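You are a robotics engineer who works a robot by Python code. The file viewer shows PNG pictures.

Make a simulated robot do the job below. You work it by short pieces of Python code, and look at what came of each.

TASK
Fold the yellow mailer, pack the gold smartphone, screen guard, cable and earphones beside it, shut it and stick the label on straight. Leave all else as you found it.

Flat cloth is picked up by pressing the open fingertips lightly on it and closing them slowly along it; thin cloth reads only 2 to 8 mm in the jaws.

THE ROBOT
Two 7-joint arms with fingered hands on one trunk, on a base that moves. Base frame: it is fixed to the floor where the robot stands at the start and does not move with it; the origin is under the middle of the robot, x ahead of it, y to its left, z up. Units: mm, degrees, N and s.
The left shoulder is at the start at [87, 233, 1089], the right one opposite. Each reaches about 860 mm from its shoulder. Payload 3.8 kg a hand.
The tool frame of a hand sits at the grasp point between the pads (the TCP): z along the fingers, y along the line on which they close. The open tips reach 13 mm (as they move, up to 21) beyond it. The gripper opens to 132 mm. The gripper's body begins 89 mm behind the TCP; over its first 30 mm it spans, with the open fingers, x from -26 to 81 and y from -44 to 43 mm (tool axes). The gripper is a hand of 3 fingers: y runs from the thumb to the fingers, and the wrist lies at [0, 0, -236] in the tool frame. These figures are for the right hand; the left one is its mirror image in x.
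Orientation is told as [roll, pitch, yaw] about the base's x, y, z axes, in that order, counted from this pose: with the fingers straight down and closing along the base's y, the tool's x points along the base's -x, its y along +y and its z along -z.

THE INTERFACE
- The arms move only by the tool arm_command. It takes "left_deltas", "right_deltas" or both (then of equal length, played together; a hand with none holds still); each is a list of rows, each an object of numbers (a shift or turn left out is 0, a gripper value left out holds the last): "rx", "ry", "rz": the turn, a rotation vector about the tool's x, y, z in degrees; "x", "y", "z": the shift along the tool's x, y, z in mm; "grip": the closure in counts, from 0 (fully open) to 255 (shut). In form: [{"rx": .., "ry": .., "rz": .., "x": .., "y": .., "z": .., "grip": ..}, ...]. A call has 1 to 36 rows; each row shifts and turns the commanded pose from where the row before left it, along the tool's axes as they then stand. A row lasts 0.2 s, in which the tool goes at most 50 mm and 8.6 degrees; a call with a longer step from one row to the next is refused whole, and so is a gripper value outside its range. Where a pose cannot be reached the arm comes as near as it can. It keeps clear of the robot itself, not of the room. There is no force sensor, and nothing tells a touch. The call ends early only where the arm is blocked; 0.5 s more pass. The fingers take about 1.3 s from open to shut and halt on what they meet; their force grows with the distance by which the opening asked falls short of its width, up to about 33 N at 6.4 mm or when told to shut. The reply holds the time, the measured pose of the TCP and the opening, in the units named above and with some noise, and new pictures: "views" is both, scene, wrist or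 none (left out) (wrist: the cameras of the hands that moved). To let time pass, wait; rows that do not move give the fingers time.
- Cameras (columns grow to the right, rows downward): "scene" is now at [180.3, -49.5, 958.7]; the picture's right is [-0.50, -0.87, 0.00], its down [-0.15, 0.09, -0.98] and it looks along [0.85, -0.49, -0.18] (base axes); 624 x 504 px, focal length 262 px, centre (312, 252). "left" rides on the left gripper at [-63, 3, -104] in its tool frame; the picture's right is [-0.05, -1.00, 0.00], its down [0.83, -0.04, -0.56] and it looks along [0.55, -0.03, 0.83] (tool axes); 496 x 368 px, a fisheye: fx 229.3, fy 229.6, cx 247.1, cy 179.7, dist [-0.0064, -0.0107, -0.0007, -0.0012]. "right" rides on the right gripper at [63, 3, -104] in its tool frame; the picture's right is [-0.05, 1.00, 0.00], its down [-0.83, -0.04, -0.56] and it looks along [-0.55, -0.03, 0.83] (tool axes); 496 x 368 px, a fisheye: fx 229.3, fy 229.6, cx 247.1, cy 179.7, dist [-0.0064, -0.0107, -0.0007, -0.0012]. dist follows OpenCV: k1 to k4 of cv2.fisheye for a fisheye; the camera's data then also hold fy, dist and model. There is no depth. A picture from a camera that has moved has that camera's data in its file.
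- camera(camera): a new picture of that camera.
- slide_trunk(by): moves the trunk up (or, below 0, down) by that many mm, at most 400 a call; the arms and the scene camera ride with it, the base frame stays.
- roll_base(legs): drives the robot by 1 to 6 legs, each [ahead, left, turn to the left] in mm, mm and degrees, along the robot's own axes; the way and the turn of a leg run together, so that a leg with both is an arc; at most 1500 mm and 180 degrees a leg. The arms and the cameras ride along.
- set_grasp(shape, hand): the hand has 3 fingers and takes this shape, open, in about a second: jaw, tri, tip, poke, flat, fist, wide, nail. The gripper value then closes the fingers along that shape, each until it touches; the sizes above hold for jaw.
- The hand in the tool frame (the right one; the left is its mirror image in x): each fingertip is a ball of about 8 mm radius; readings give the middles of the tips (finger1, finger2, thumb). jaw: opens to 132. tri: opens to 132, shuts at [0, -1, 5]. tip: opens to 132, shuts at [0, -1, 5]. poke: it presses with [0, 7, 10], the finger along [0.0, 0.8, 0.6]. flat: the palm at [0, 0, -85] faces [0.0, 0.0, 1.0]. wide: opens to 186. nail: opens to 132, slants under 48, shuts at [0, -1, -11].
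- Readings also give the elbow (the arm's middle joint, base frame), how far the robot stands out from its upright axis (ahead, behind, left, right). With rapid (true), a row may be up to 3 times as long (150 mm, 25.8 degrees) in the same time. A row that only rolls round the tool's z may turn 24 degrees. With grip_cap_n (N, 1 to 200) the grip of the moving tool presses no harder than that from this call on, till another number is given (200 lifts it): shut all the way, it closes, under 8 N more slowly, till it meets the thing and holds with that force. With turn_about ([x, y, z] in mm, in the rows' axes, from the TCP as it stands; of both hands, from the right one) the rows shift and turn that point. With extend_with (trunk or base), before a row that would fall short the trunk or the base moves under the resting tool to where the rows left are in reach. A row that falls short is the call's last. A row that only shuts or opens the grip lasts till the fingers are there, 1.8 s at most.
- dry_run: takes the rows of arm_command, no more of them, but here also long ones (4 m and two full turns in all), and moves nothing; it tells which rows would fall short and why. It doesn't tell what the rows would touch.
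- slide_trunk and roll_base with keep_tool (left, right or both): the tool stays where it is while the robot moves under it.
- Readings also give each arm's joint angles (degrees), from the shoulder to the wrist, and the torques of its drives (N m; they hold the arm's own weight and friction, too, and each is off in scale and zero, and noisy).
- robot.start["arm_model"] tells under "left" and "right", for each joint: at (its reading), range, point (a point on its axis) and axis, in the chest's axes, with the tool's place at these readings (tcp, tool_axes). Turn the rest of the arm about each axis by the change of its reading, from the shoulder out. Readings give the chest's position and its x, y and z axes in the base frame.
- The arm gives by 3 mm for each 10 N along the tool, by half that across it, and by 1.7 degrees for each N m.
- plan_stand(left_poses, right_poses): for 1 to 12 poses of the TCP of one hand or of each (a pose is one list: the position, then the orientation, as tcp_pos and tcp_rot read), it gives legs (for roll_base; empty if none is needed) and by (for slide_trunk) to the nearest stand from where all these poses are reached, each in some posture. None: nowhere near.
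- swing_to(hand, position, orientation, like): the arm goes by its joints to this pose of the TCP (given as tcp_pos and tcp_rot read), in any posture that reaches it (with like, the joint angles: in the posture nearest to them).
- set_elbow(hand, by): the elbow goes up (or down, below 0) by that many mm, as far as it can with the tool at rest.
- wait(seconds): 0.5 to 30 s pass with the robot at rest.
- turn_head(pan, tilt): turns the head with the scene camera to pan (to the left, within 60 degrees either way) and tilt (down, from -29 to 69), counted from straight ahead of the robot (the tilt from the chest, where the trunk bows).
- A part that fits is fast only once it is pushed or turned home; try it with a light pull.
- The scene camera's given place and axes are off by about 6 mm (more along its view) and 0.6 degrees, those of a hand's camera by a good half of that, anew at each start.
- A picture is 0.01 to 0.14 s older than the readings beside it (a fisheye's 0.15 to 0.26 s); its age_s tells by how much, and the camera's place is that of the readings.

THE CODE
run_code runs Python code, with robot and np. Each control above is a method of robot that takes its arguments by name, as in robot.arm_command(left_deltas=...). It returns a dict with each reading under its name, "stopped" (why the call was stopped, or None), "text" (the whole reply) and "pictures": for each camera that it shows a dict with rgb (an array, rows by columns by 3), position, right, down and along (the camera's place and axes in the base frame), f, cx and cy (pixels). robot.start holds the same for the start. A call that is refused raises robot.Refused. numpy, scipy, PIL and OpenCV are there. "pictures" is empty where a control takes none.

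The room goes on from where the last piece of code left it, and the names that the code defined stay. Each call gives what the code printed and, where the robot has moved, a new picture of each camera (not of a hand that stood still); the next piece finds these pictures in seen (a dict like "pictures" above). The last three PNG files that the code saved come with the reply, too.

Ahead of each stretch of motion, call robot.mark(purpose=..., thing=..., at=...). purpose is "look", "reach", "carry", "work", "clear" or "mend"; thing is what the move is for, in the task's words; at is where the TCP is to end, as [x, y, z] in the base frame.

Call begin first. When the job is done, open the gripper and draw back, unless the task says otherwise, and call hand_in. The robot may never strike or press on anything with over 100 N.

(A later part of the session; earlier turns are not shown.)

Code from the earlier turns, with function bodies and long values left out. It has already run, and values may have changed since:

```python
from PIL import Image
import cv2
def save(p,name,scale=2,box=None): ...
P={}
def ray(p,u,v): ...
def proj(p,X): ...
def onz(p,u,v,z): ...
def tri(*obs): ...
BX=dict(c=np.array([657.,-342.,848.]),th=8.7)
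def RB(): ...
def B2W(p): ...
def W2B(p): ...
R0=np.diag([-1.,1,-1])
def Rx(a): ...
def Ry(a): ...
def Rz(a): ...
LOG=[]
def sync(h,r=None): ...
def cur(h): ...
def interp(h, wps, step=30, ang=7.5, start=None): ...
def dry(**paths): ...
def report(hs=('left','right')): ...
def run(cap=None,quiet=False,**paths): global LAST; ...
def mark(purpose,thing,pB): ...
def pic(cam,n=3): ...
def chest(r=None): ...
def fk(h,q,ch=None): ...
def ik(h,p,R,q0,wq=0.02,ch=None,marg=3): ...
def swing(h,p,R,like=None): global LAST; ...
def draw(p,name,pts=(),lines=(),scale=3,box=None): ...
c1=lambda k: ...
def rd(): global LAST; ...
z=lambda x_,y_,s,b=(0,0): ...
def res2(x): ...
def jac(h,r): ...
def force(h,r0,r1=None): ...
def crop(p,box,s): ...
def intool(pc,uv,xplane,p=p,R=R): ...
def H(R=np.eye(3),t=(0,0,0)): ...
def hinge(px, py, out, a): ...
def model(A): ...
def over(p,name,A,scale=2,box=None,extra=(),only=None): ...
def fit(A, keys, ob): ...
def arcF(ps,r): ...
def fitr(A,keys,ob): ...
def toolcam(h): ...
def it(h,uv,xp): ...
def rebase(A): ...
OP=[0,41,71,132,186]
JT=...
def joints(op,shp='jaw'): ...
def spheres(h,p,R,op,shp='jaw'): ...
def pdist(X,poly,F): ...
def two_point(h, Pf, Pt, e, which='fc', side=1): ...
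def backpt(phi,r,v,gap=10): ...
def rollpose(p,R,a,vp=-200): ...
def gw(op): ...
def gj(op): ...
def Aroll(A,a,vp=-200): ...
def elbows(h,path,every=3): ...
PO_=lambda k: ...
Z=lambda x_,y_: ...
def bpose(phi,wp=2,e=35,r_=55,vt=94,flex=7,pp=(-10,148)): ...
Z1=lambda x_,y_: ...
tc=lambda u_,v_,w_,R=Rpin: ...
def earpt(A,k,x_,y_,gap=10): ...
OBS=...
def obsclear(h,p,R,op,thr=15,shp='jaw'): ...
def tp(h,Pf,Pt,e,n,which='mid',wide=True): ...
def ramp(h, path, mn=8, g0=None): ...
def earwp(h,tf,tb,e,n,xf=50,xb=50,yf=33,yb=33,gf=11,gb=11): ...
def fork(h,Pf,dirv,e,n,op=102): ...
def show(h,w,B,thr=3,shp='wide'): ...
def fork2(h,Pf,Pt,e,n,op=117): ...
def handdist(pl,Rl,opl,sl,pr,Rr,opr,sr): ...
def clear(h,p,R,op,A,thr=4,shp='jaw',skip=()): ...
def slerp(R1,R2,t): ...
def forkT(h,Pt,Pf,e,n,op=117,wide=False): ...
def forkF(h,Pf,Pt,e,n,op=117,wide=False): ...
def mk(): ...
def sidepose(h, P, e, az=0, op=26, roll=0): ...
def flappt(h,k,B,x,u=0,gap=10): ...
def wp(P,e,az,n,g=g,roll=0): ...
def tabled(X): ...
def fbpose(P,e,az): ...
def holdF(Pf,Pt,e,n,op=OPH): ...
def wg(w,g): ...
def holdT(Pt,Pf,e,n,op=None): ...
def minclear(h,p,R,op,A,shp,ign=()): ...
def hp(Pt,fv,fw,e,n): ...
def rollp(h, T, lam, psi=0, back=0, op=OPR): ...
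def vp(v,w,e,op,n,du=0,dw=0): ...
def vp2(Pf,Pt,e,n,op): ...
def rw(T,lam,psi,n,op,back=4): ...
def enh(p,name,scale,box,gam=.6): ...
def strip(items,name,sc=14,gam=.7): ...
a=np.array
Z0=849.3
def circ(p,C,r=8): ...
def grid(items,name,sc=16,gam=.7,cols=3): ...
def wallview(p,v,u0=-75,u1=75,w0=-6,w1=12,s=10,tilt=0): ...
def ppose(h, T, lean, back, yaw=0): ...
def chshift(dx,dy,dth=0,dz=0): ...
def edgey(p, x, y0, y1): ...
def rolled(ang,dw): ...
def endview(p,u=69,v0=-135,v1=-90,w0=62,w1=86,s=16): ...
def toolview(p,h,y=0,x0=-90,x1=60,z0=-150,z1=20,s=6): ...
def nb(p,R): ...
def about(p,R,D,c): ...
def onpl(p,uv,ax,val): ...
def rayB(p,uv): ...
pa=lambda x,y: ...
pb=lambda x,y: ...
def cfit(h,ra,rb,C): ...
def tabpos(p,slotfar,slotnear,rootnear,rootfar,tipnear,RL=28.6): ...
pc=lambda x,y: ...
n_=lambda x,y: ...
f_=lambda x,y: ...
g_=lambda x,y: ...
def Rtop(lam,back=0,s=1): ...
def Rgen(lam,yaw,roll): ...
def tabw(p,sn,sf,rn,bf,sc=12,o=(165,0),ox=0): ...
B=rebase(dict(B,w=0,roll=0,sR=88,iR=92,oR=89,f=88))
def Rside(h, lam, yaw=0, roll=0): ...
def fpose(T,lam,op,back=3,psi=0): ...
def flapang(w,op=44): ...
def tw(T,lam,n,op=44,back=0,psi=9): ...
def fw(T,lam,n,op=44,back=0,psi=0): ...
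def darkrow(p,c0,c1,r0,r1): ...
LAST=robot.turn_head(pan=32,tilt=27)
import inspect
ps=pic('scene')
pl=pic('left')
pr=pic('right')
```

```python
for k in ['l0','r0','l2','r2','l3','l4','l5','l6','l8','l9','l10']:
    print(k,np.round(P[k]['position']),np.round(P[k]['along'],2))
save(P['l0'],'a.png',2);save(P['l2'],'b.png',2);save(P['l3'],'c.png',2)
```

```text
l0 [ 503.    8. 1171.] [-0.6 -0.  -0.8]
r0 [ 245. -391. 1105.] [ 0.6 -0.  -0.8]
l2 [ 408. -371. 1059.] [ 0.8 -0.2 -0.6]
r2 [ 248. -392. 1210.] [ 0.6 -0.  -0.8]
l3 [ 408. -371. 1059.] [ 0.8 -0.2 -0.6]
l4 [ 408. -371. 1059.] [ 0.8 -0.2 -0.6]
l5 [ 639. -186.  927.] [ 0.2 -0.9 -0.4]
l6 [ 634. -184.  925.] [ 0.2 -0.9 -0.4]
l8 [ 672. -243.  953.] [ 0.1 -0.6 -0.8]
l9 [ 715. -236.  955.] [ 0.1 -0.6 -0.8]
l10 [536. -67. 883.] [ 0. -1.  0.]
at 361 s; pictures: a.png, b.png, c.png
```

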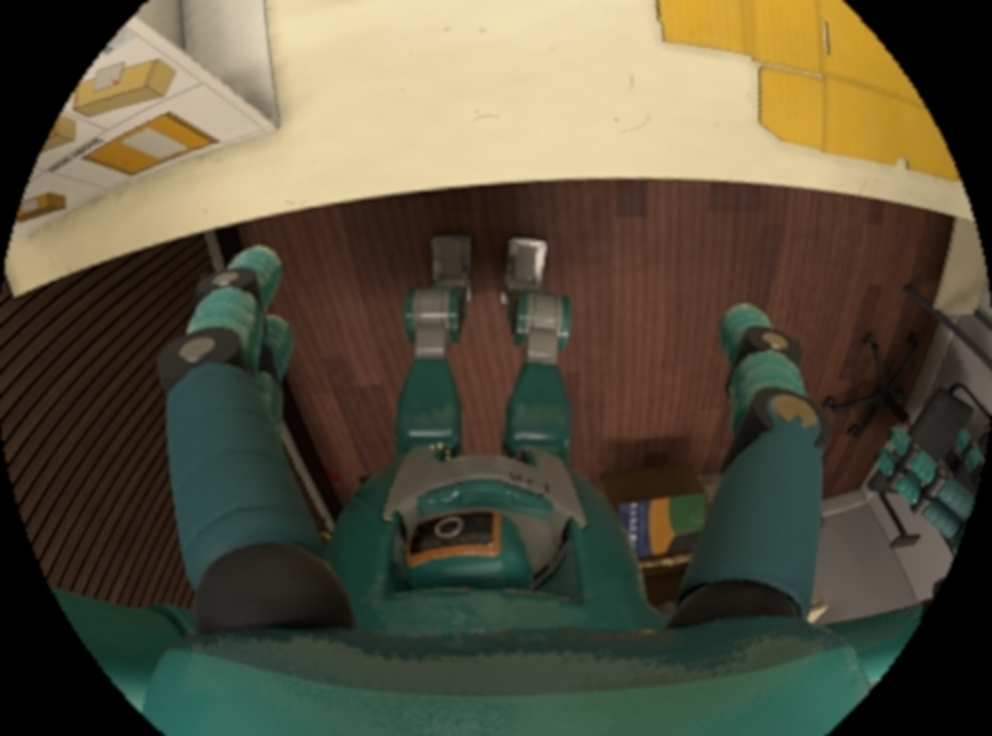

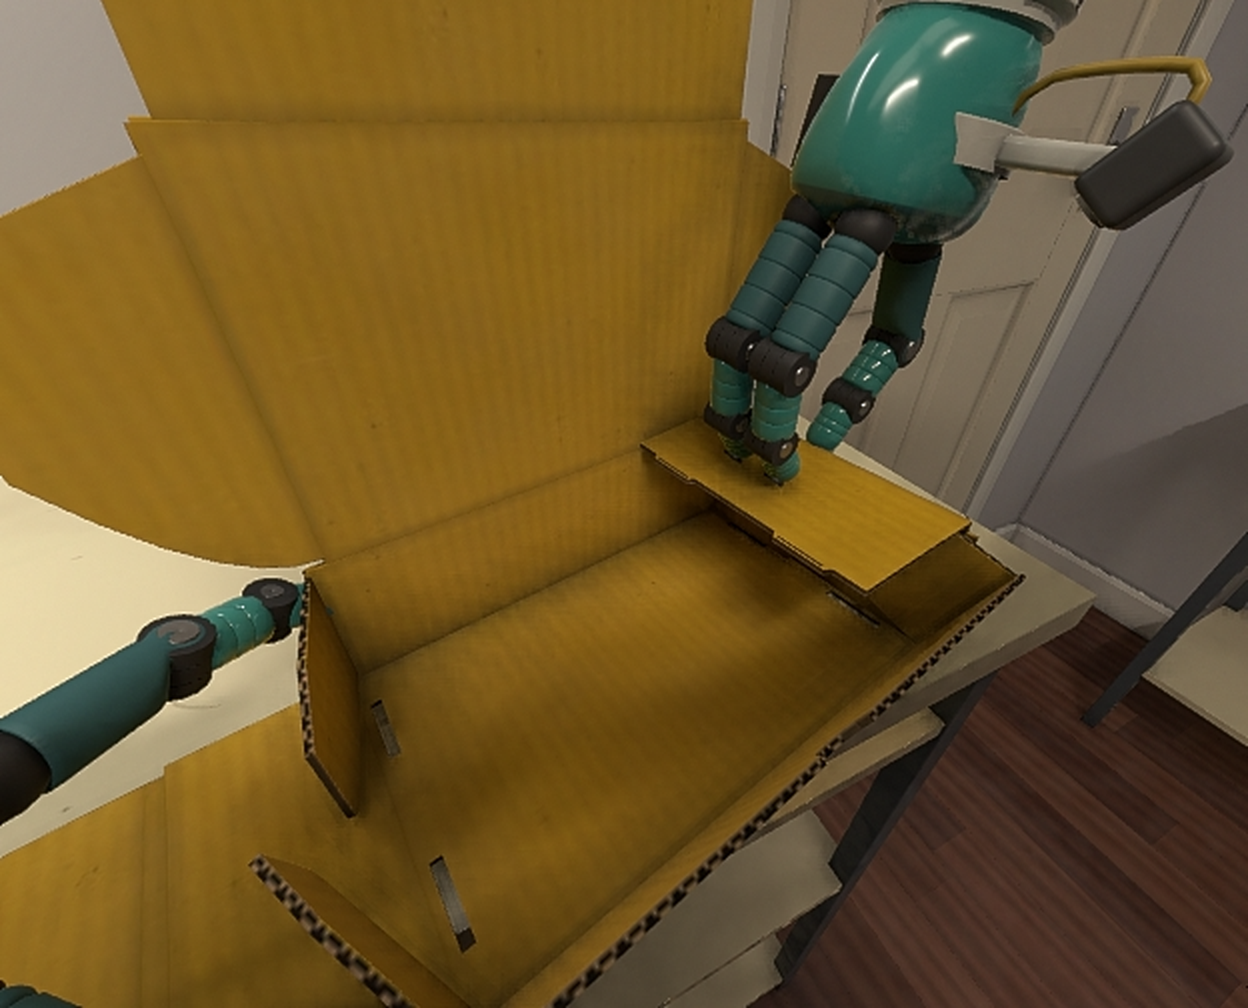

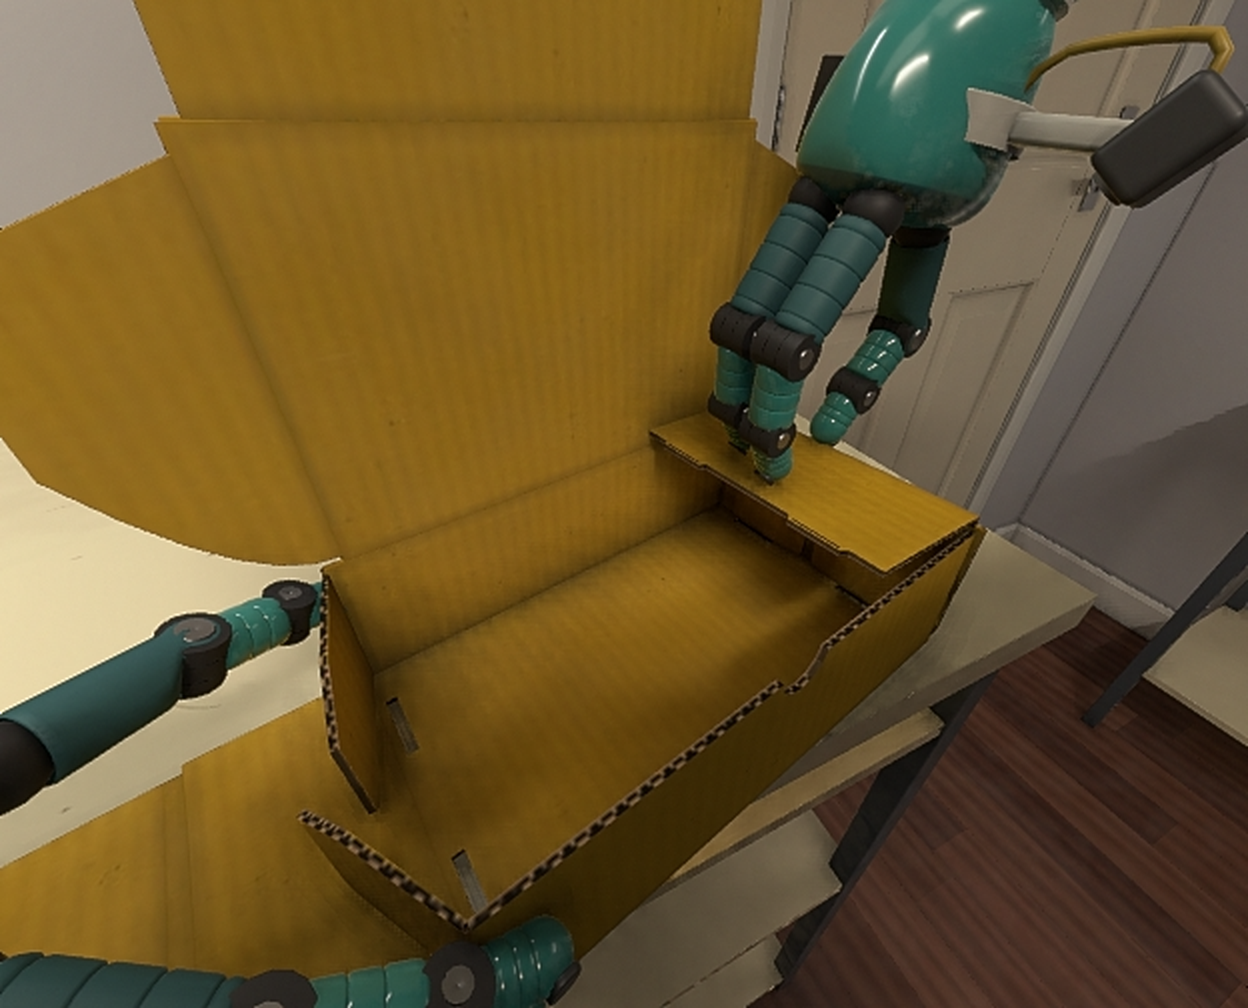

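```python
p0,Rr0=cur('right');pl0,Rl0=cur('left')
print(Rr0.round(2),Rl0.round(2))
p1=p0-90*Rr0[:,2]
Rp=Rz(-20)@Rside('right',25)
pp=W2B([400,-690,1020])
PR=interp('right',[(p1,Rr0,gj(73),4),(pp,Rp,gj(73))],step=38)
for (p,R,g) in PR: print(B2W(p).round(),handdist(pl0,Rl0,28,'wide',p,R,73,'jaw'),clear('right',p,R,73,B,thr=10))
dry(right=PR);elbows('right',PR)
```

```text
[[-0.1 -1.   0. ]
 [-0.5  0.1  0.8]
 [-0.8  0.1 -0.5]] [[ 1.  -0.2  0. ]
 [-0.2 -1.  -0.1]
 [ 0.   0.1 -1. ]]
[ 540. -420.  995.] (3, 'palm', 'fbtip') {}
[ 548. -437. 1007.] (14, 'palm', 'fbtip') {}
[ 557. -454. 1019.] (31, 'palm', 'fbtip') {}
[ 566. -471. 1030.] (49, 'palm', 'fbtip') {}
[ 545. -499. 1029.] (65, 'fbL2', 'thtip') {}
[ 524. -526. 1028.] (81, 'fbL2', 'thtip') {}
[ 504. -553. 1027.] (100, 'fcL2', 'thtip') {}
[ 483. -581. 1025.] (124, 'fcL2', 'thtip') {}
[ 462. -608. 1024.] (151, 'fcL2', 'thtip') {}
[ 441. -635. 1023.] (181, 'fcL2', 'thtip') {}
[ 421. -663. 1021.] (213, 'fcL2', 'thtip') {}
[ 400. -690. 1020.] (245, 'fcL2', 'thtip') {}
every row is in reach
right fingertips at the last pose, as now bent (base frame): [[357.0, -704.0, 1012.0], [354.0, -682.0, 1021.0], [444.0, -681.0, 1017.0]]
0 [ 61  53 -42  69 -51  96   8] 0.0 elbow [-291.  -70.  255.] wrist [   3. -123.  269.]
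3 [ 67  53 -42  55 -50 106   3] 0.0 elbow [-275.  -70.  284.] wrist [   2. -181.  304.]
6 [ 55  74 -38  80 -51  98   8] 0.0 elbow [-391. -105.  310.] wrist [-106. -191.  342.]
9 [ 41  95 -34  96 -50  88   3] 0.0 elbow [-494.  -97.  377.] wrist [-211. -191.  371.]
11 [ 34 113 -40 103 -44  76  -7] 0.0 elbow [-540.  -61.  454.] wrist [-278. -187.  385.]
at 361 s; pictures: scene
```

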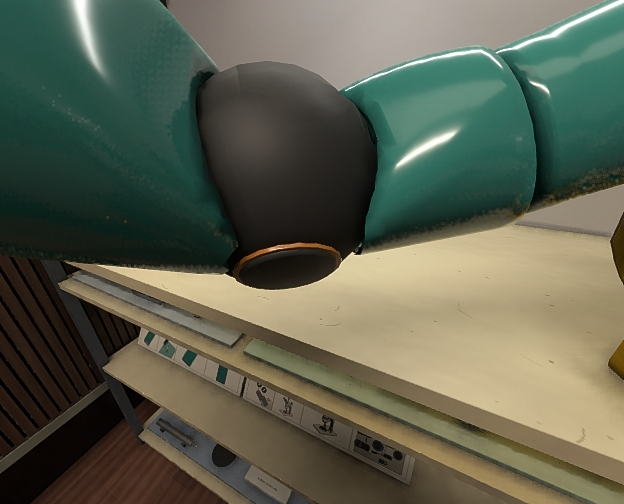

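```python
p1=p0+a([0,-85,22])
Rp=Rz(-35)@Rside('right',42)
pp=W2B([420,-640,1010])
PR=interp('right',[(p1,Rr0,gj(73),4),(pp,Rp,gj(73))],step=38)
for (p,R,g) in PR: print(B2W(p).round(),handdist(pl0,Rl0,28,'wide',p,R,73,'jaw'),clear('right',p,R,73,B,thr=12))
dry(right=PR);elbows('right',PR)
# slide of the box
cT=a([600,-215,Z0]);thT=7.5
def boxpose(t): return W2B(BX['c']+(cT-BX['c'])*t),Rz((thT-BX['th'])*t)
pg=pl0+a([0,0,-10])
PL=[]
for t in np.linspace(0,1,13)[1:]:
    s=t*t*(3-2*t);c_,R_=boxpose(s);PL.append((c_+R_@pg,R_@Rl0,255))
dry(left=[(pg,Rl0,255)]+PL);elbows('left',PL)
```

```text
[ 541. -422.  989.] (4, 'palm', 'fbtip') {'thL1:lid': 11, 'thL2:lid': 10}
[ 551. -440.  994.] (14, 'fcL2', 'fbtip') {'thL1:lid': 12, 'thL2:lid': 11}
[ 561. -459. 1000.] (32, 'fcL2', 'fbtip') {'thL2:lid': 12}
[ 571. -478. 1006.] (51, 'fcL2', 'fbtip') {}
[ 546. -505. 1006.] (62, 'fbL2', 'thtip') {}
[ 521. -532. 1007.] (81, 'fbL2', 'thtip') {}
[ 495. -559. 1008.] (103, 'fcL2', 'thtip') {}
[ 470. -586. 1008.] (132, 'fcL2', 'thtip') {}
[ 445. -613. 1009.] (165, 'fcL2', 'thtip') {}
[ 420. -640. 1010.] (200, 'fcL2', 'thtip') {}
every row is in reach
right fingertips at the last pose, as now bent (base frame): [[375.0, -639.0, 1000.0], [377.0, -621.0, 1015.0], [464.0, -642.0, 1007.0]]
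0 [ 61  52 -42  68 -51  96   7] 0.0 elbow [-290.  -69.  253.] wrist [   4. -125.  263.]
3 [ 67  51 -43  50 -52 107  -2] 0.0 elbow [-268.  -64.  276.] wrist [   3. -189.  279.]
6 [ 45  78 -34  86 -46  87   9] 0.0 elbow [-434. -106.  305.] wrist [-150. -196.  310.]
9 [ 23 113 -38 104 -24  63  -7] 0.0 elbow [-539.  -63.  450.] wrist [-293. -188.  336.]
every row is in reach
left fingertips at the last pose, as now bent (base frame): [[578.0, -126.0, 894.0], [602.0, -127.0, 895.0], [592.0, -82.0, 890.0]]
0 [  67   -6  -37   70 -143  106  169] 0.0 elbow [-16. 427. 187.] wrist [  5. 145. 283.]
3 [  63    4  -35   79 -139  109  161] 0.0 elbow [ 16. 474. 171.] wrist [ 55. 199. 283.]
6 [  59   17  -31   86 -133  110  146] 0.0 elbow [ 53. 544. 166.] wrist [131. 280. 283.]
9 [  57   26  -27   85 -128  109  132] 0.0 elbow [ 72. 597. 174.] wrist [193. 346. 283.]
11 [  56   28  -26   84 -127  109  128] 0.0 elbow [ 76. 608. 177.] wrist [208. 362. 283.]
at 361 s; pictures: scene
```

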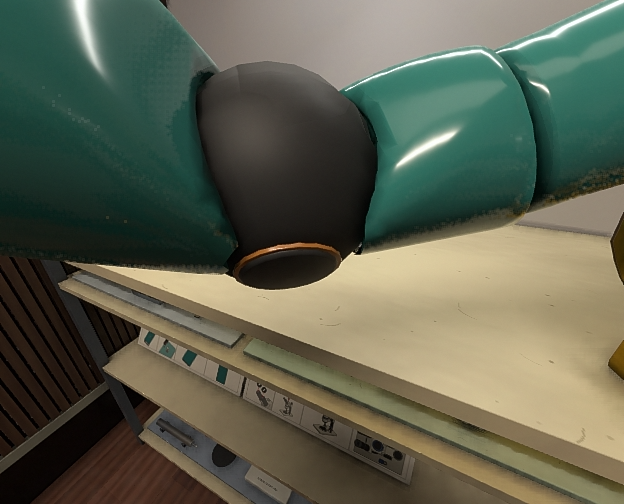

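```python
PR=interp('right',[(p0+a([-2,-22,1]),Rr0,gj(73),1),(p1,Rr0,gj(73),3),(pp,Rp,gj(73))],step=38)
PLp=[(pl0,Rl0,gw(28))]*3+interp('left',[(pg,Rl0,gw(28),2)])+[(pg,Rl0,255)]*5
mark('clear','yellow mailer',pp)
run(right=PR,left=PLp,cap=8)
rd();report(['left'])
```

```text
right at [-202.1  -59.4  162.3] err [-0.  -0.7  1.6] rot [-0.3  0.2 -0.3] w 72.3 q [ 12 115 -28 104 -22  62  -8] 
   tips [[-240.3, -37.5, 150.7], [-230.1, -23.6, 165.1], [-163.9, -83.5, 158.5]]
left at [  4.7 112.   47.1] err [-1.9  0.7 -1.4] rot [-0.  0. -0.] w 7.7 q [  69   -5  -39   70 -140  105  172] 
   tips [[-9.5, 99.5, 43.3], [14.1, 99.4, 43.3], [7.0, 122.4, 42.2]]
left at [  4.8 112.2  47. ] err [-1.8  0.9 -1.5] rot [ 0.1  0.1 -0.1] w 7.7 q [  69   -5  -39   70 -140  105  172] 
   tips [[-9.4, 99.7, 43.2], [14.1, 99.6, 43.2], [7.1, 122.6, 42.2]]
at 365 s; pictures: scene, right, left
```

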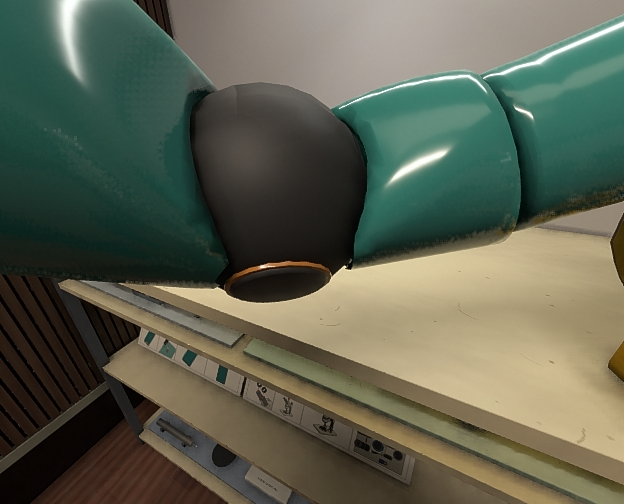

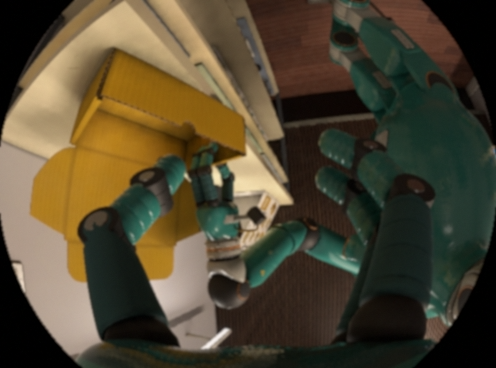

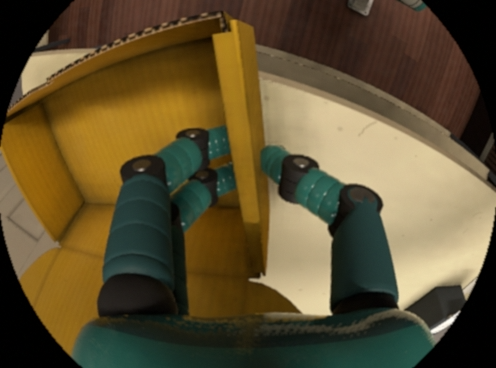

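```python
PL=[]
for t in np.linspace(0,1,15)[1:]:
    s=t*t*(3-2*t);c_,R_=boxpose(s);PL.append((c_+R_@(pg+a([0,0,1.5])),R_@Rl0,255))
mark('carry','yellow mailer',PL[-1][0])
run(left=PL,cap=8)
BX['c']=cT.copy();BX['th']=thT
report(['left'])
r=robot.turn_head(pan=12,tilt=24);LAST=r
ps=pic('scene');P['e0s']=ps
over(ps,'s.png',B,2)
pr=pic('right');P['e0r']=pr;over(pr,'r.png',B,2)
```

```text
left at [202.3 333.3  49.6] err [-0.7  0.8 -0.4] rot [-0.1  0.2  0.1] w 7.6 q [  61   36  -38   84 -115  100  133] 
   tips [[184.6, 326.6, 45.8], [206.6, 318.2, 45.8], [208.0, 342.2, 44.7]]
left at [  5.7 111.8  49.6] err [-0.9  0.5 -0.4] rot [-0.2  0.1  0.1] w 7.6 q [  61   36  -38   84 -115  100  133] 
   tips [[-8.5, 99.3, 45.8], [15.1, 99.2, 45.8], [8.0, 122.2, 44.7]]
at 369 s; pictures: scene, left, s.png, r.png
```

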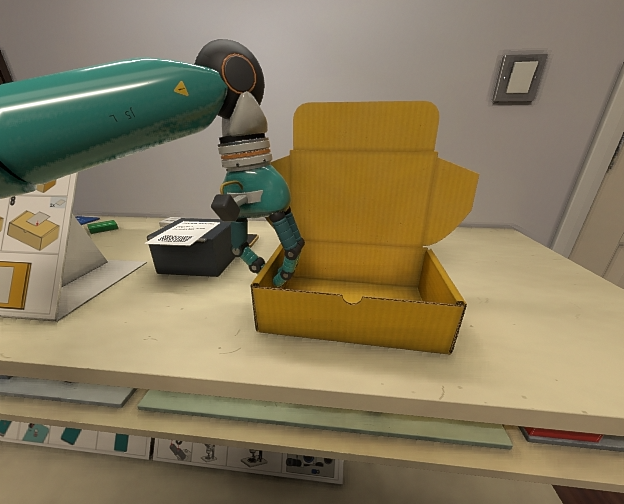

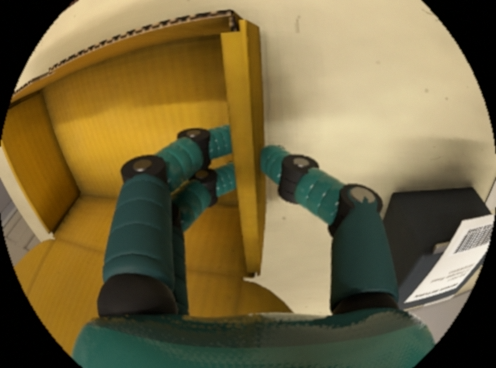

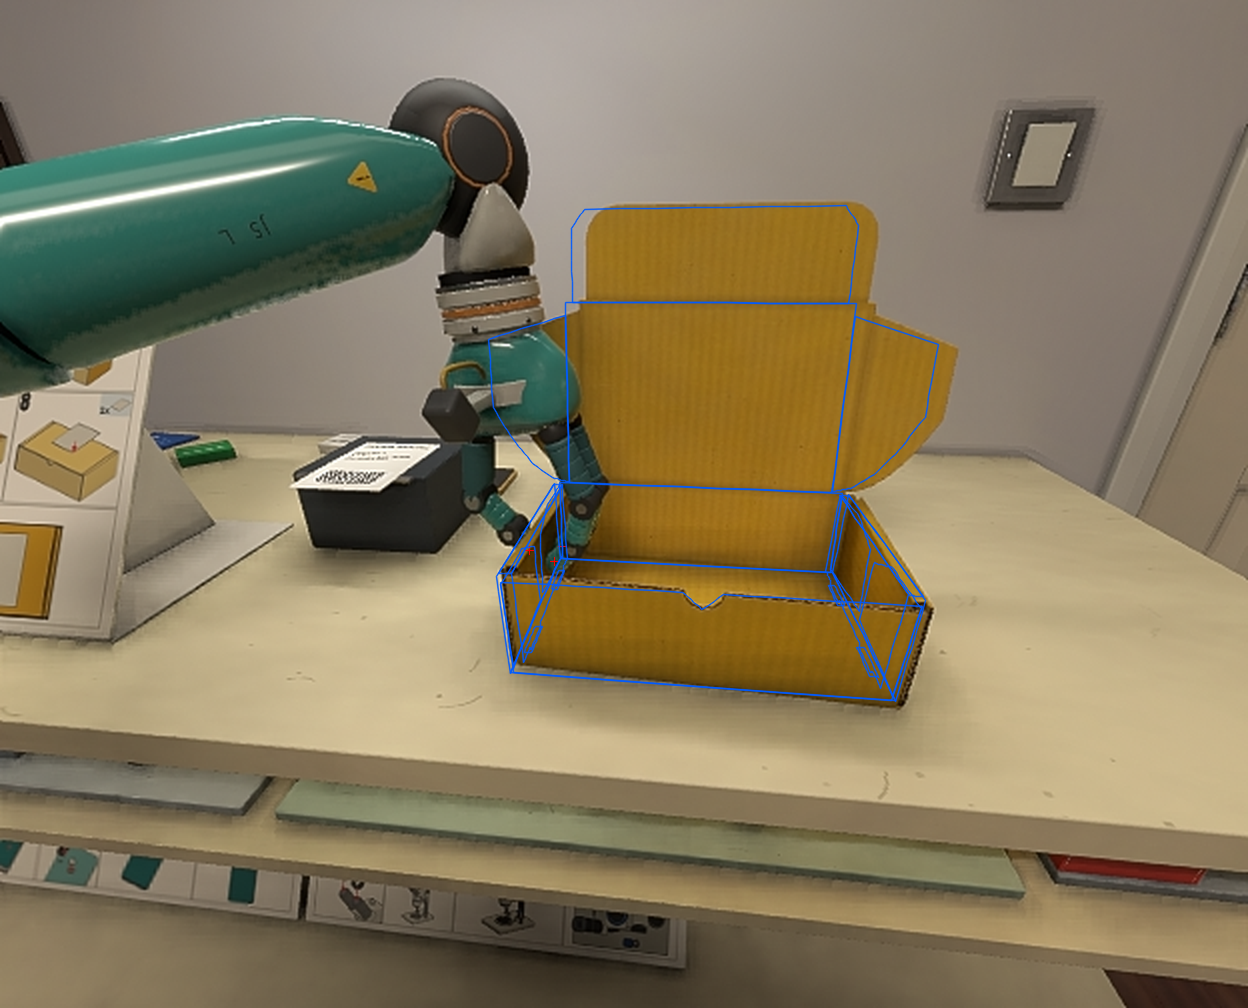

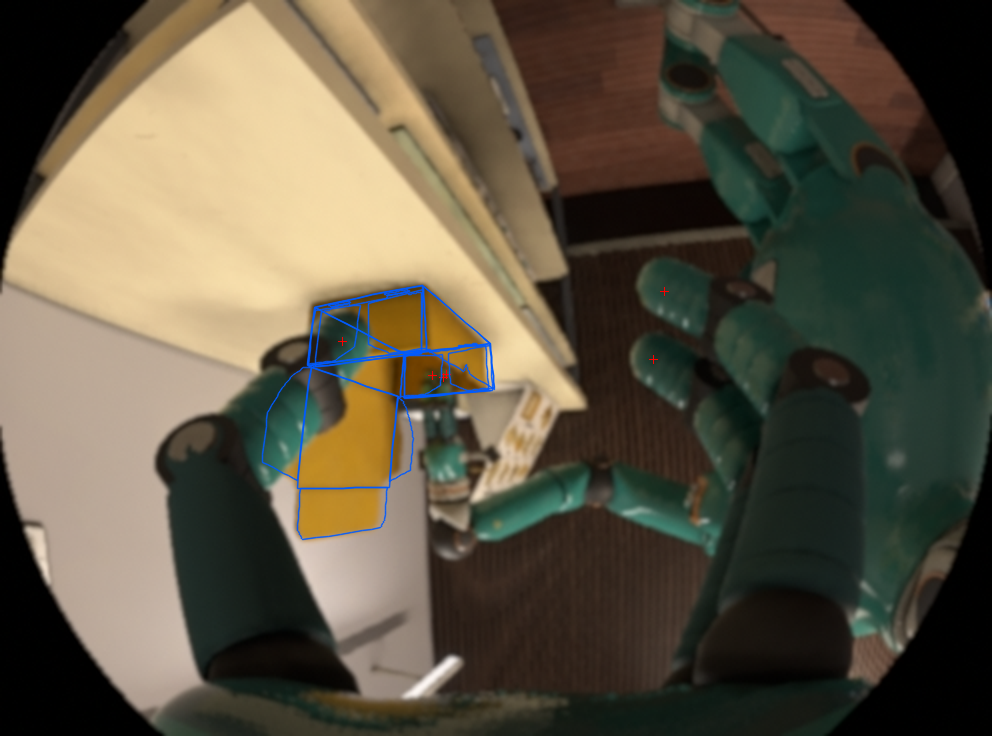

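```python
ps=pic('scene',8);P['e0s']=ps
enh(ps,'a.png',8,(60,195,200,255),0.8)
for nm,uv in dict(green_l=(88,233),green_r=(118,228),blue=(85,224),blue_r=(100,220),white_l=(159,226),phone_r=(257,238),cardfr=(56,320),cardbk=(146,262)).items(): print(nm,onz(ps,*uv,Z0).round())
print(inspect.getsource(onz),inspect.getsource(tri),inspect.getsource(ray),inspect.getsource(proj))
```

```text
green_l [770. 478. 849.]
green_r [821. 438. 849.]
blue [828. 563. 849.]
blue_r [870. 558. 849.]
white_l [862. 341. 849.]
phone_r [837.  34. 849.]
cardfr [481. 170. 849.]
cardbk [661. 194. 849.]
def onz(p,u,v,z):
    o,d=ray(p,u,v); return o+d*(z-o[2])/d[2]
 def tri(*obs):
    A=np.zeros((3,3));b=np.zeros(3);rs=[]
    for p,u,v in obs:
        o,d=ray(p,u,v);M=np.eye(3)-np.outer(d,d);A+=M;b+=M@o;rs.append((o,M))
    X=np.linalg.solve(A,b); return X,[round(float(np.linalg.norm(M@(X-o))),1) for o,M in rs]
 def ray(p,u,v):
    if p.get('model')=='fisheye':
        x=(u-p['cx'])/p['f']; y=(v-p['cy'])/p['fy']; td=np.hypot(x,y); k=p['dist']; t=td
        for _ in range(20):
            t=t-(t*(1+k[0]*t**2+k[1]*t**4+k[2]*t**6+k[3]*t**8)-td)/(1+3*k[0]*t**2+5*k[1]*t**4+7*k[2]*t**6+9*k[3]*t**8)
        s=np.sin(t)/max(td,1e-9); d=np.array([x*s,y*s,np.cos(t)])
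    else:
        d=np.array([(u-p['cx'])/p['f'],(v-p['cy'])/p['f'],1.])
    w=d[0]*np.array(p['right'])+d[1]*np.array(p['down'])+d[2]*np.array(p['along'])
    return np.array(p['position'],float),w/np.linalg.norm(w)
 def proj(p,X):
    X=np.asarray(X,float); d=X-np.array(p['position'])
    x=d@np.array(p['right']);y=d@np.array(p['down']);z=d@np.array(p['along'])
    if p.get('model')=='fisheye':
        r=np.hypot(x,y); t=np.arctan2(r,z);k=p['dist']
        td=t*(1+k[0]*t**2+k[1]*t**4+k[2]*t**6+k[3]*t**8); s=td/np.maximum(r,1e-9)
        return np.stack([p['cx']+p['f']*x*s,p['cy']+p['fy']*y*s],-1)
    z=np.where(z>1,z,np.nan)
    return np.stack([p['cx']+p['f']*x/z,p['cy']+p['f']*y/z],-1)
at 369 s; pictures: a.png
```

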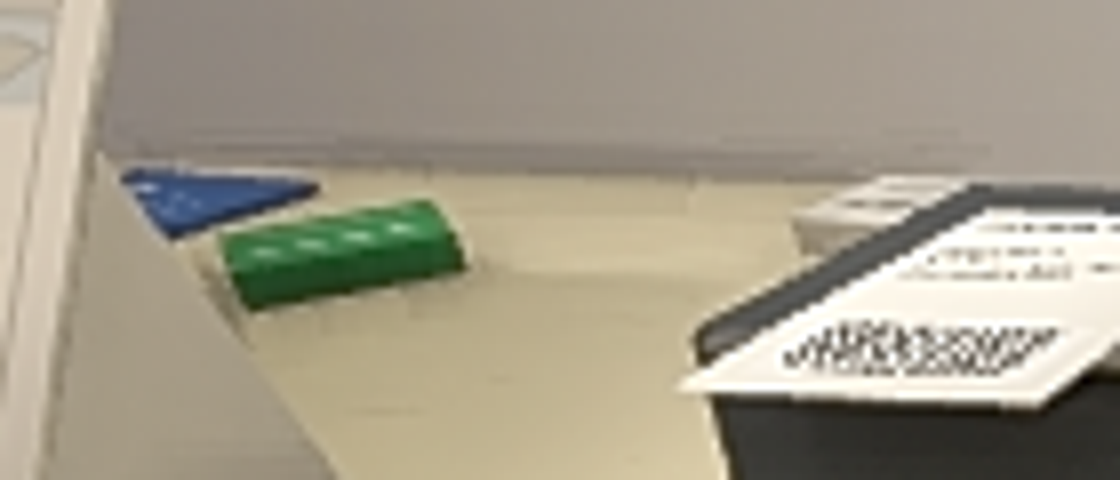

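```python
s1,s2=P['s1'],P['s2']
tr=tri((s1,631/2,167/2),(s2,626/2,361/2));tl=tri((s1,223/2,198/2),(s2,240/2,360/2))
print(tr,tl)
print('br',onz(s2,583/2,728/2,Z0),onz(s1,585/2,524/2,Z0),'bl',onz(s2,145/2,663/2,Z0),'back r',onz(s2,634/2,613/2,Z0))
# table corners
print('table left front',onz(s2,0,676/2,Z0),onz(s2,155/2,613/2,Z0), onz(s2,0,706/2,Z0))
print('table back',[onz(ps,u,v,Z0).round() for u,v in [(100,216.5),(150,218),(470,226),(512,228)]])
pr=pic('right',6);enh(pr,'a.png',8,(200,170,310,270),0.8)
```

```text
(array([ 608.2,  180.6, 1092.4]), [0.6, 0.6]) (array([ 560.5,  552.3, 1093.7]), [1.2, 1.2])
br [481.  165.4 849.3] [485.4 169.1 849.3] bl [429.7 542.3 849.3] back r [654.4 187.9 849.3]
table left front [378.  629.4 849.3] [490.7 638.8 849.3] [357.3 575.4 849.3]
table back [array([900., 593., 849.]), array([922., 427., 849.]), array([1060., -505.,  849.]), array([1067., -611.,  849.])]
at 369 s; pictures: a.png
```

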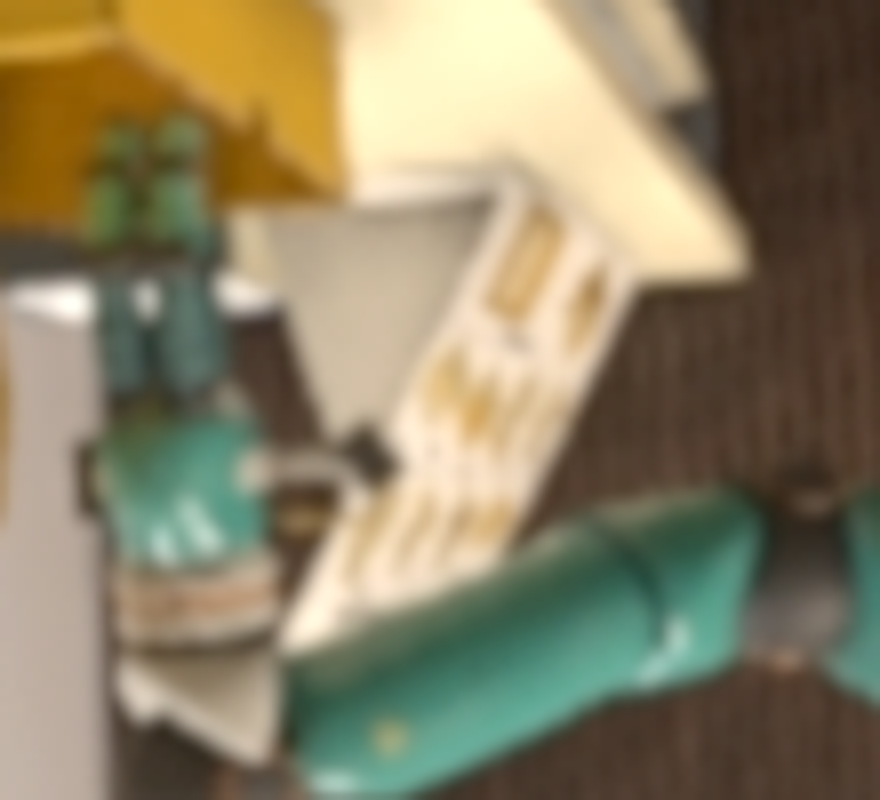

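```python
bx,by,bh=LAST['robot x, y, heading']
def rel2w(p,b=None):
    x,y,h=b if b is not None else LAST['robot x, y, heading'];return np.asarray(p,float)@Rz(h).T+[x,y,0]
im=Image.fromarray(pr['rgb'].astype('uint8')).resize((496*3,368*3),Image.LANCZOS);im=np.array(im)
for xr,col in((100,(255,0,0)),(150,(255,255,0)),(200,(0,255,255)),(250,(255,0,255))):
    X=rel2w([[xr,-60,z] for z in np.arange(0,1300,25)]);uv=(proj(pr,X)+.5)*3
    for i in range(len(uv)-1): cv2.line(im,tuple(uv[i].astype(int).tolist()),tuple(uv[i+1].astype(int).tolist()),col,1)
    for i in range(0,len(uv),8):
        if xr==250: cv2.putText(im,str(i*25),tuple(uv[i].astype(int).tolist()),0,0.5,(255,255,255),1)
Image.fromarray(im).save('a.png')
print(robot.start['text'] if 'text' in robot.start else robot.start.keys())
print([ (l['t'],l['robot x, y, heading'],l['stands out']) for l in LOG[::25]])
print('wall corner',tri((s1,356/2,160/2),(ps,0,40))[0], onz(ps,5,215,Z0))
print('skirting',[onz(pr,u/2,v/2,0).round() for u,v in [(580,250),(700,235)]])
```

```text
t: 0.0
left_tcp_pos: [440.4, 4.2, 1067.7]
left_tcp_rot: [0.0, -0.1, 0.0]
left_width: 132.0
left_shape: jaw
left_fingertips: [[-11.3, 73.5, 5.4], [12.0, 73.6, 5.3], [0.4, -74.8, 4.5]]
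left_joint angles: [135.7, 44.2, -67.5, 92.2, -66.0, 104.1, -6.9]
left_joint torques: [15.63, 4.83, 5.71, -1.88, -0.07, 0.11, -0.05]
left_elbow: [375.8, 281.0, 1220.5]
right_tcp_pos: [311.3, -393.9, 1001.5]
right_tcp_rot: [0.0, 0.0, 0.0]
right_width: 131.8
right_shape: jaw
right_fingertips: [[11.8, 74.0, 4.5], [-12.0, 74.2, 5.0], [-0.3, -75.1, 4.1]]
right_joint angles: [-15.8, 97.4, 72.1, 124.2, -65.4, 109.2, 131.7]
right_joint torques: [3.01, 7.49, 5.35, -2.6, 0.07, 0.05, 0.04]
right_elbow: [86.2, -559.3, 1127.2]
trunk travel left (down, up): [-375.0, 107.0]
robot x, y, heading: [-0.7, 0.1, -0.2]
stands out: [527.0, 280.0, 347.0, 630.0]
chest position: [41.2, -0.1, 1074.5]
chest axes: [[0.8929, 0.0, -0.4503], [0.0, 1.0, 0.0], [0.4503, 0.0, 0.8929]]
head pan, tilt: [-30.1, 10.3]
[(17.1, [210.4, -349.7, 6.9], [526.0, 280.0, 333.0, 463.0]), (92.8, [210.4, -349.7, 6.9], [587.0, 280.0, 519.0, 433.0]), (157.5, [210.4, -349.7, 6.9], [430.0, 280.0, 394.0, 624.0]), (212.3, [210.4, -349.7, 6.9], [415.0, 280.0, 327.0, 593.0]), (265.9, [210.4, -349.7, 6.9], [423.0, 280.0, 319.0, 601.0]), (324.0, [79.3, -262.4, 1.2], [593.0, 280.0, 319.0, 592.0])]
wall corner [ 960.2  798.5 1300.1] [843.5 907.8 849.3]
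skirting [array([ 283., 1272.,    0.]), array([-315., 1188.,    0.])]
at 369 s; pictures: a.png
```

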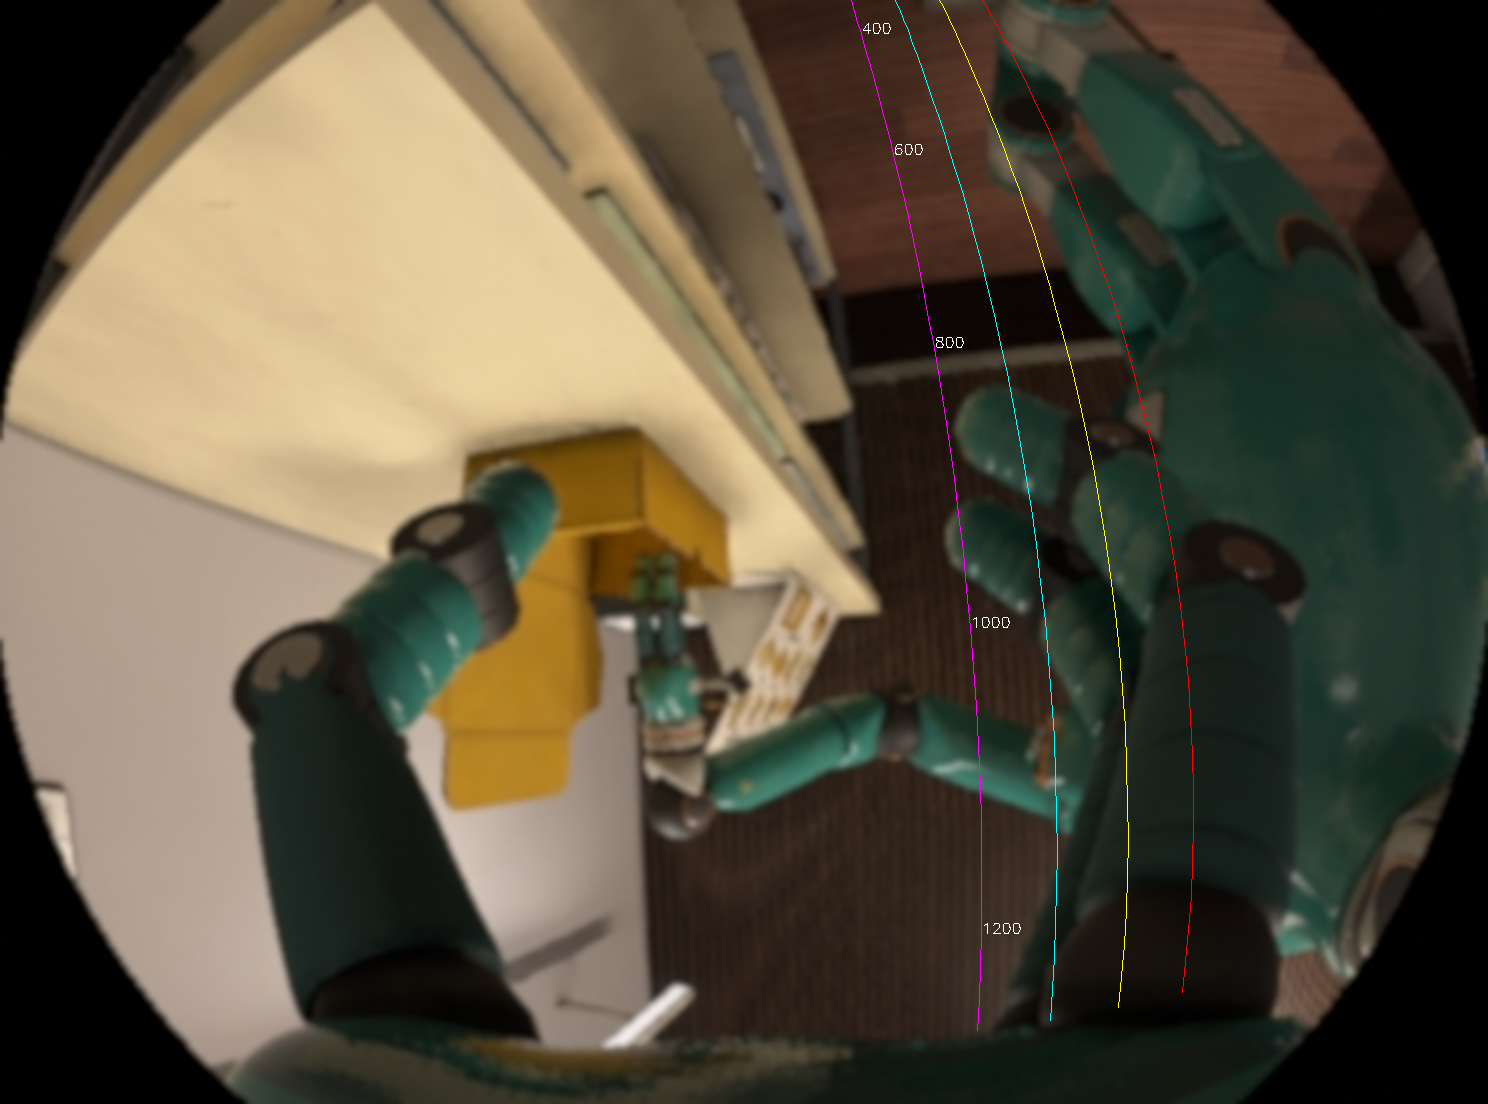

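```python
print('feet',onz(P['l0'],225,117,20),onz(P['l0'],263,119,20),'knee',onz(P['l0'],215,145,400))
BOX=dict(c=cT.copy(),th=thT)
CARD=a([[482,166,Z0],[430,542,Z0],[560,552,1093],[608,181,1093]])
def quadpts(Q,n=25):
    s,t=np.meshgrid(np.linspace(0,1,n),np.linspace(0,1,n));s=s.ravel()[:,None];t=t.ravel()[:,None]
    return (Q[0]*(1-s)+Q[1]*s)*(1-t)+(Q[3]*(1-s)+Q[2]*s)*t
from scipy.spatial import cKDTree
def polypts(V,d=8):
    V=np.array(V);c=V[:-1].mean(0);out=[]
    for i in range(len(V)-1):
        n=int(max(np.linalg.norm(V[i+1]-V[i]),np.linalg.norm(V[i]-c))/d)+2
        for s in np.linspace(0,1,n):
            e=V[i]*(1-s)+V[i+1]*s
            out+= [c*(1-t)+e*t for t in np.linspace(0,1,n)]
    return np.array(out)
def boxworld(A,bx):
    m=model(A)[0];return np.vstack([polypts(v) for k,v in m.items() if not k.startswith(('slot','e'))])@Rz(bx['th']).T+bx['c']
def cubpts(c,R,h,d=6):
    g=[np.linspace(-x,x,int(2*x/d)+2) for x in h];X=np.stack(np.meshgrid(*g),-1).reshape(-1,3);k=(np.abs(np.abs(X)-h)<1e-6).any(1);return X[k]@R.T+c
ENV={}
def mkenv():
    strut=a([[560,290,Z0],[650,300,Z0],[575,290,1020],[500,280,Z0+30]])
    ENV['card']=cKDTree(np.vstack([quadpts(CARD,45),quadpts(a([[482,166,Z0],[430,542,Z0],[605,565,Z0+3],[657,190,Z0+3]]),20),quadpts(a([[650,260,Z0],[615,480,Z0],[535,470,1020],[565,250,1020]]),25)]))
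    ENV['disp']=cKDTree(np.vstack([cubpts(*OBS['disp']),cubpts(*OBS['label'])]))
    ENV['box']=cKDTree(boxworld(B,BOX))
mkenv()
def chestat(b):
    x,y,h=LAST['robot x, y, heading'];cp,cR=chest();D=Rz(b[2]-h)
    return D@(cp-[x,y,0])+[b[0],b[1],0],D@cR
def armsph(h,q,op,shp='jaw',ch=None):
    p,R,c,_=fk(h,q,ch);nm,X,r=spheres(h,p,R,op,shp)
    ts=np.linspace(0,1,9)[:,None]
    X=np.vstack([X,c[1]*(1-ts)+c[3]*ts,c[3]*(1-ts)+c[5]*ts]);r=np.r_[r,np.linspace(62,52,9),np.linspace(50,40,9)]
    return nm+['upper']*9+['fore']*9,B2W(X),r
def envclear(h,q,op=80,shp='jaw',ch=None):
    nm,X,r=armsph(h,q,op,shp,ch);out={}
    for k,t in ENV.items():
        d=t.query(X)[0]-r;i=d.argmin();out[k]=(int(d[i]),nm[i])
    return out
print(envclear('left',LAST['left_joint angles'],8),envclear('right',LAST['right_joint angles'],73))
```

```text
feet [121.9 104.9  20. ] [120.8 -94.5  20. ] knee [136.6 109.2 400. ]
{'card': (156, 'fore'), 'disp': (82, 'thL2'), 'box': (-3, 'thtip')} {'card': (783, 'upper'), 'disp': (680, 'thtip'), 'box': (317, 'thtip')}
at 369 s; pictures: none, as the robot has not moved
```

```python
for op in (8,20,40,60,75,90,110,132): print(op,joints(op).round(1).tolist())
print(OP,JT.shape)
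bT=[200,225,7.5]
pl0,Rl0=cur('left')
ch=chestat(bT)
print('chest',ch[0])
# left: release, up, and to a pose that passes over the card
def w2rel(p,b): return (np.asarray(p,float)-[b[0],b[1],0])@Rz(b[2])
pv=rel2w(w2rel([660,440,1165],bT));print(pv)
Rv=RB().T@Rz(1.2)@Ry(-20)@R0
PL=interp('left',[(pl0+a([0,0,-1.5]),Rl0,gw(34),1),(pl0+a([0,0,-1.5]),Rl0,gw(34),3),(pl0+a([0,2,50]),Rl0,gw(34),2),(W2B(pv),Rv,gw(34))],step=40)
dry(left=PL)
q=np.array(LAST['left_joint angles'])
for p_,R_,g_ in PL:
    q,e=ik('left',p_,R_,q);print(B2W(p_).round(),q.round(),round(e,1),envclear('left',q,34))
```

```text
8 [[12.0, 4.2], [25.1, -13.9], [39.9, -44.6], [32.0, -90.0]]
20 [[18.0, 4.5], [31.2, -13.8], [44.3, -45.5], [32.0, -90.0]]
40 [[28.0, 5.0], [41.5, -13.5], [51.6, -46.9], [32.0, -90.0]]
60 [[38.3, 5.0], [49.6, -14.4], [57.1, -48.3], [32.0, -90.0]]
75 [[46.0, 5.0], [55.2, -15.1], [59.9, -49.0], [32.0, -90.0]]
90 [[53.3, 5.0], [59.6, -15.6], [59.7, -49.0], [32.0, -90.0]]
110 [[63.2, 5.0], [65.5, -16.3], [59.4, -49.0], [32.0, -90.0]]
132 [[74.0, 5.0], [72.0, -17.0], [59.0, -49.0], [32.0, -90.0]]
[0, 41, 71, 132, 186] (5, 3, 2)
chest [ 176.7  221.1 1186.7]
[ 560.   -99.1 1165. ]
every row is in reach
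left fingertips at the last pose, as now bent (base frame): [[576.0, -86.0, 1163.0], [554.0, -89.0, 1155.0], [565.0, -110.0, 1160.0]]
[ 592. -104.  898.] [  61.   36.  -38.   84. -116.  100.  132.] 0.0 {'card': (155, 'fore'), 'disp': (71, 'thL2'), 'box': (11, 'thtip')}
[ 592. -104.  898.] [  61.   36.  -38.   84. -116.  100.  132.] 0.0 {'card': (155, 'fore'), 'disp': (71, 'thL2'), 'box': (11, 'thtip')}
[ 592. -104.  898.] [  61.   36.  -38.   84. -116.  100.  132.] 0.0 {'card': (155, 'fore'), 'disp': (71, 'thL2'), 'box': (11, 'thtip')}
[ 592. -104.  898.] [  61.   36.  -38.   84. -116.  100.  132.] 0.0 {'card': (155, 'fore'), 'disp': (71, 'thL2'), 'box': (11, 'thtip')}
[ 592. -103.  924.] [  63.   37.  -37.   85. -114.  103.  133.] 0.0 {'card': (158, 'fore'), 'disp': (77, 'thL2'), 'box': (11, 'thtip')}
[ 592. -102.  949.] [  65.   38.  -36.   86. -112.  105.  134.] 0.0 {'card': (162, 'fore'), 'disp': (88, 'thL1'), 'box': (20, 'thtip')}
[ 590. -102.  958.] [  66.   38.  -37.   85. -111.  106.  128.] 0.0 {'card': (164, 'fore'), 'disp': (91, 'thL1'), 'box': (27, 'thtip')}
[ 589. -102.  967.] [  68.   38.  -38.   86. -111.  107.  121.] 0.0 {'card': (167, 'fore'), 'disp': (95, 'thL1'), 'box': (35, 'fctip')}
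[ 588. -101.  976.] [  69.   39.  -39.   86. -110.  108.  115.] 0.0 {'card': (170, 'fore'), 'disp': (100, 'thL1'), 'box': (42, 'fctip')}
[ 586. -101.  985.] [  71.   39.  -39.   86. -109.  109.  109.] 0.0 {'card': (173, 'fore'), 'disp': (107, 'thL1'), 'box': (45, 'thL2')}
[ 585. -101.  994.] [  72.   39.  -40.   86. -109.  110.  102.] 0.0 {'card': (176, 'fore'), 'disp': (115, 'thL0'), 'box': (43, 'thL2')}
[ 584. -101. 1003.] [  74.   40.  -41.   87. -108.  111.   96.] 0.0 {'card': (179, 'fore'), 'disp': (123, 'thL0'), 'box': (43, 'thL2')}
[ 583. -101. 1012.] [  75.   40.  -42.   88. -108.  112.   90.] 0.0 {'card': (181, 'upper'), 'disp': (130, 'thtip'), 'box': (44, 'thL1')}
[ 581. -101. 1021.] [  77.   41.  -43.   88. -107.  112.   83.] 0.0 {'card': (184, 'upper'), 'disp': (137, 'thtip'), 'box': (46, 'thL1')}
[ 580. -101. 1030.] [  78.   42.  -45.   89. -106.  112.   77.] 0.0 {'card': (187, 'upper'), 'disp': (145, 'thtip'), 'box': (49, 'thL1')}
[ 579. -101. 1039.] [  80.   42.  -46.   90. -105.  112.   71.] 0.0 {'card': (190, 'upper'), 'disp': (154, 'thtip'), 'box': (51, 'thL2')}
[ 577. -101. 1048.] [  81.   43.  -47.   91. -104.  112.   65.] 0.0 {'card': (194, 'upper'), 'disp': (163, 'thtip'), 'box': (52, 'thL2')}
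[ 576. -100. 1057.] [  82.   44.  -47.   92. -104.  112.   58.] 0.0 {'card': (197, 'upper'), 'disp': (171, 'thtip'), 'box': (55, 'thL2')}
[ 575. -100. 1066.] [  83.   45.  -48.   94. -103.  112.   52.] 0.0 {'card': (200, 'upper'), 'disp': (176, 'fctip'), 'box': (60, 'thL2')}
[ 573. -100. 1075.] [  84.   46.  -48.   95. -103.  112.   45.] 0.0 {'card': (203, 'upper'), 'disp': (181, 'fctip'), 'box': (65, 'thL2')}
[ 572. -100. 1084.] [  85.   46.  -48.   96. -103.  112.   39.] 0.0 {'card': (206, 'upper'), 'disp': (186, 'fctip'), 'box': (71, 'thL1')}
[ 571. -100. 1093.] [  86.   47.  -48.   97. -102.  112.   32.] 0.0 {'card': (209, 'upper'), 'disp': (191, 'fctip'), 'box': (76, 'thL1')}
[ 569. -100. 1102.] [  87.   48.  -48.   98. -102.  112.   25.] 0.0 {'card': (213, 'upper'), 'disp': (198, 'fctip'), 'box': (82, 'thL1')}
[ 568. -100. 1111.] [  88.   49.  -48.   99. -101.  111.   18.] 0.0 {'card': (216, 'upper'), 'disp': (204, 'fctip'), 'box': (89, 'thL1')}
[ 567. -100. 1120.] [  88.   50.  -47.  100. -101.  111.   11.] 0.0 {'card': (220, 'upper'), 'disp': (212, 'fctip'), 'box': (95, 'thL1')}
[ 565. -100. 1129.] [  89.   50.  -47.  101. -100.  111.    4.] 0.0 {'card': (223, 'upper'), 'disp': (219, 'fctip'), 'box': (101, 'thtip')}
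[ 564.  -99. 1138.] [  90.   51.  -47.  101. -100.  110.   -3.] 0.0 {'card': (227, 'upper'), 'disp': (227, 'fctip'), 'box': (107, 'thtip')}
[ 563.  -99. 1147.] [ 90.  52. -46. 102. -99. 110. -11.] 0.0 {'card': (231, 'upper'), 'disp': (236, 'fctip'), 'box': (112, 'thtip')}
[ 561.  -99. 1156.] [ 91.  53. -45. 102. -98. 109. -18.] 0.0 {'card': (234, 'upper'), 'disp': (243, 'fbtip'), 'box': (118, 'thtip')}
[ 560.  -99. 1165.] [ 91.  54. -44. 102. -97. 109. -25.] 0.0 {'card': (238, 'upper'), 'disp': (250, 'fbtip'), 'box': (121, 'fctip')}
at 369 s; pictures: scene
```

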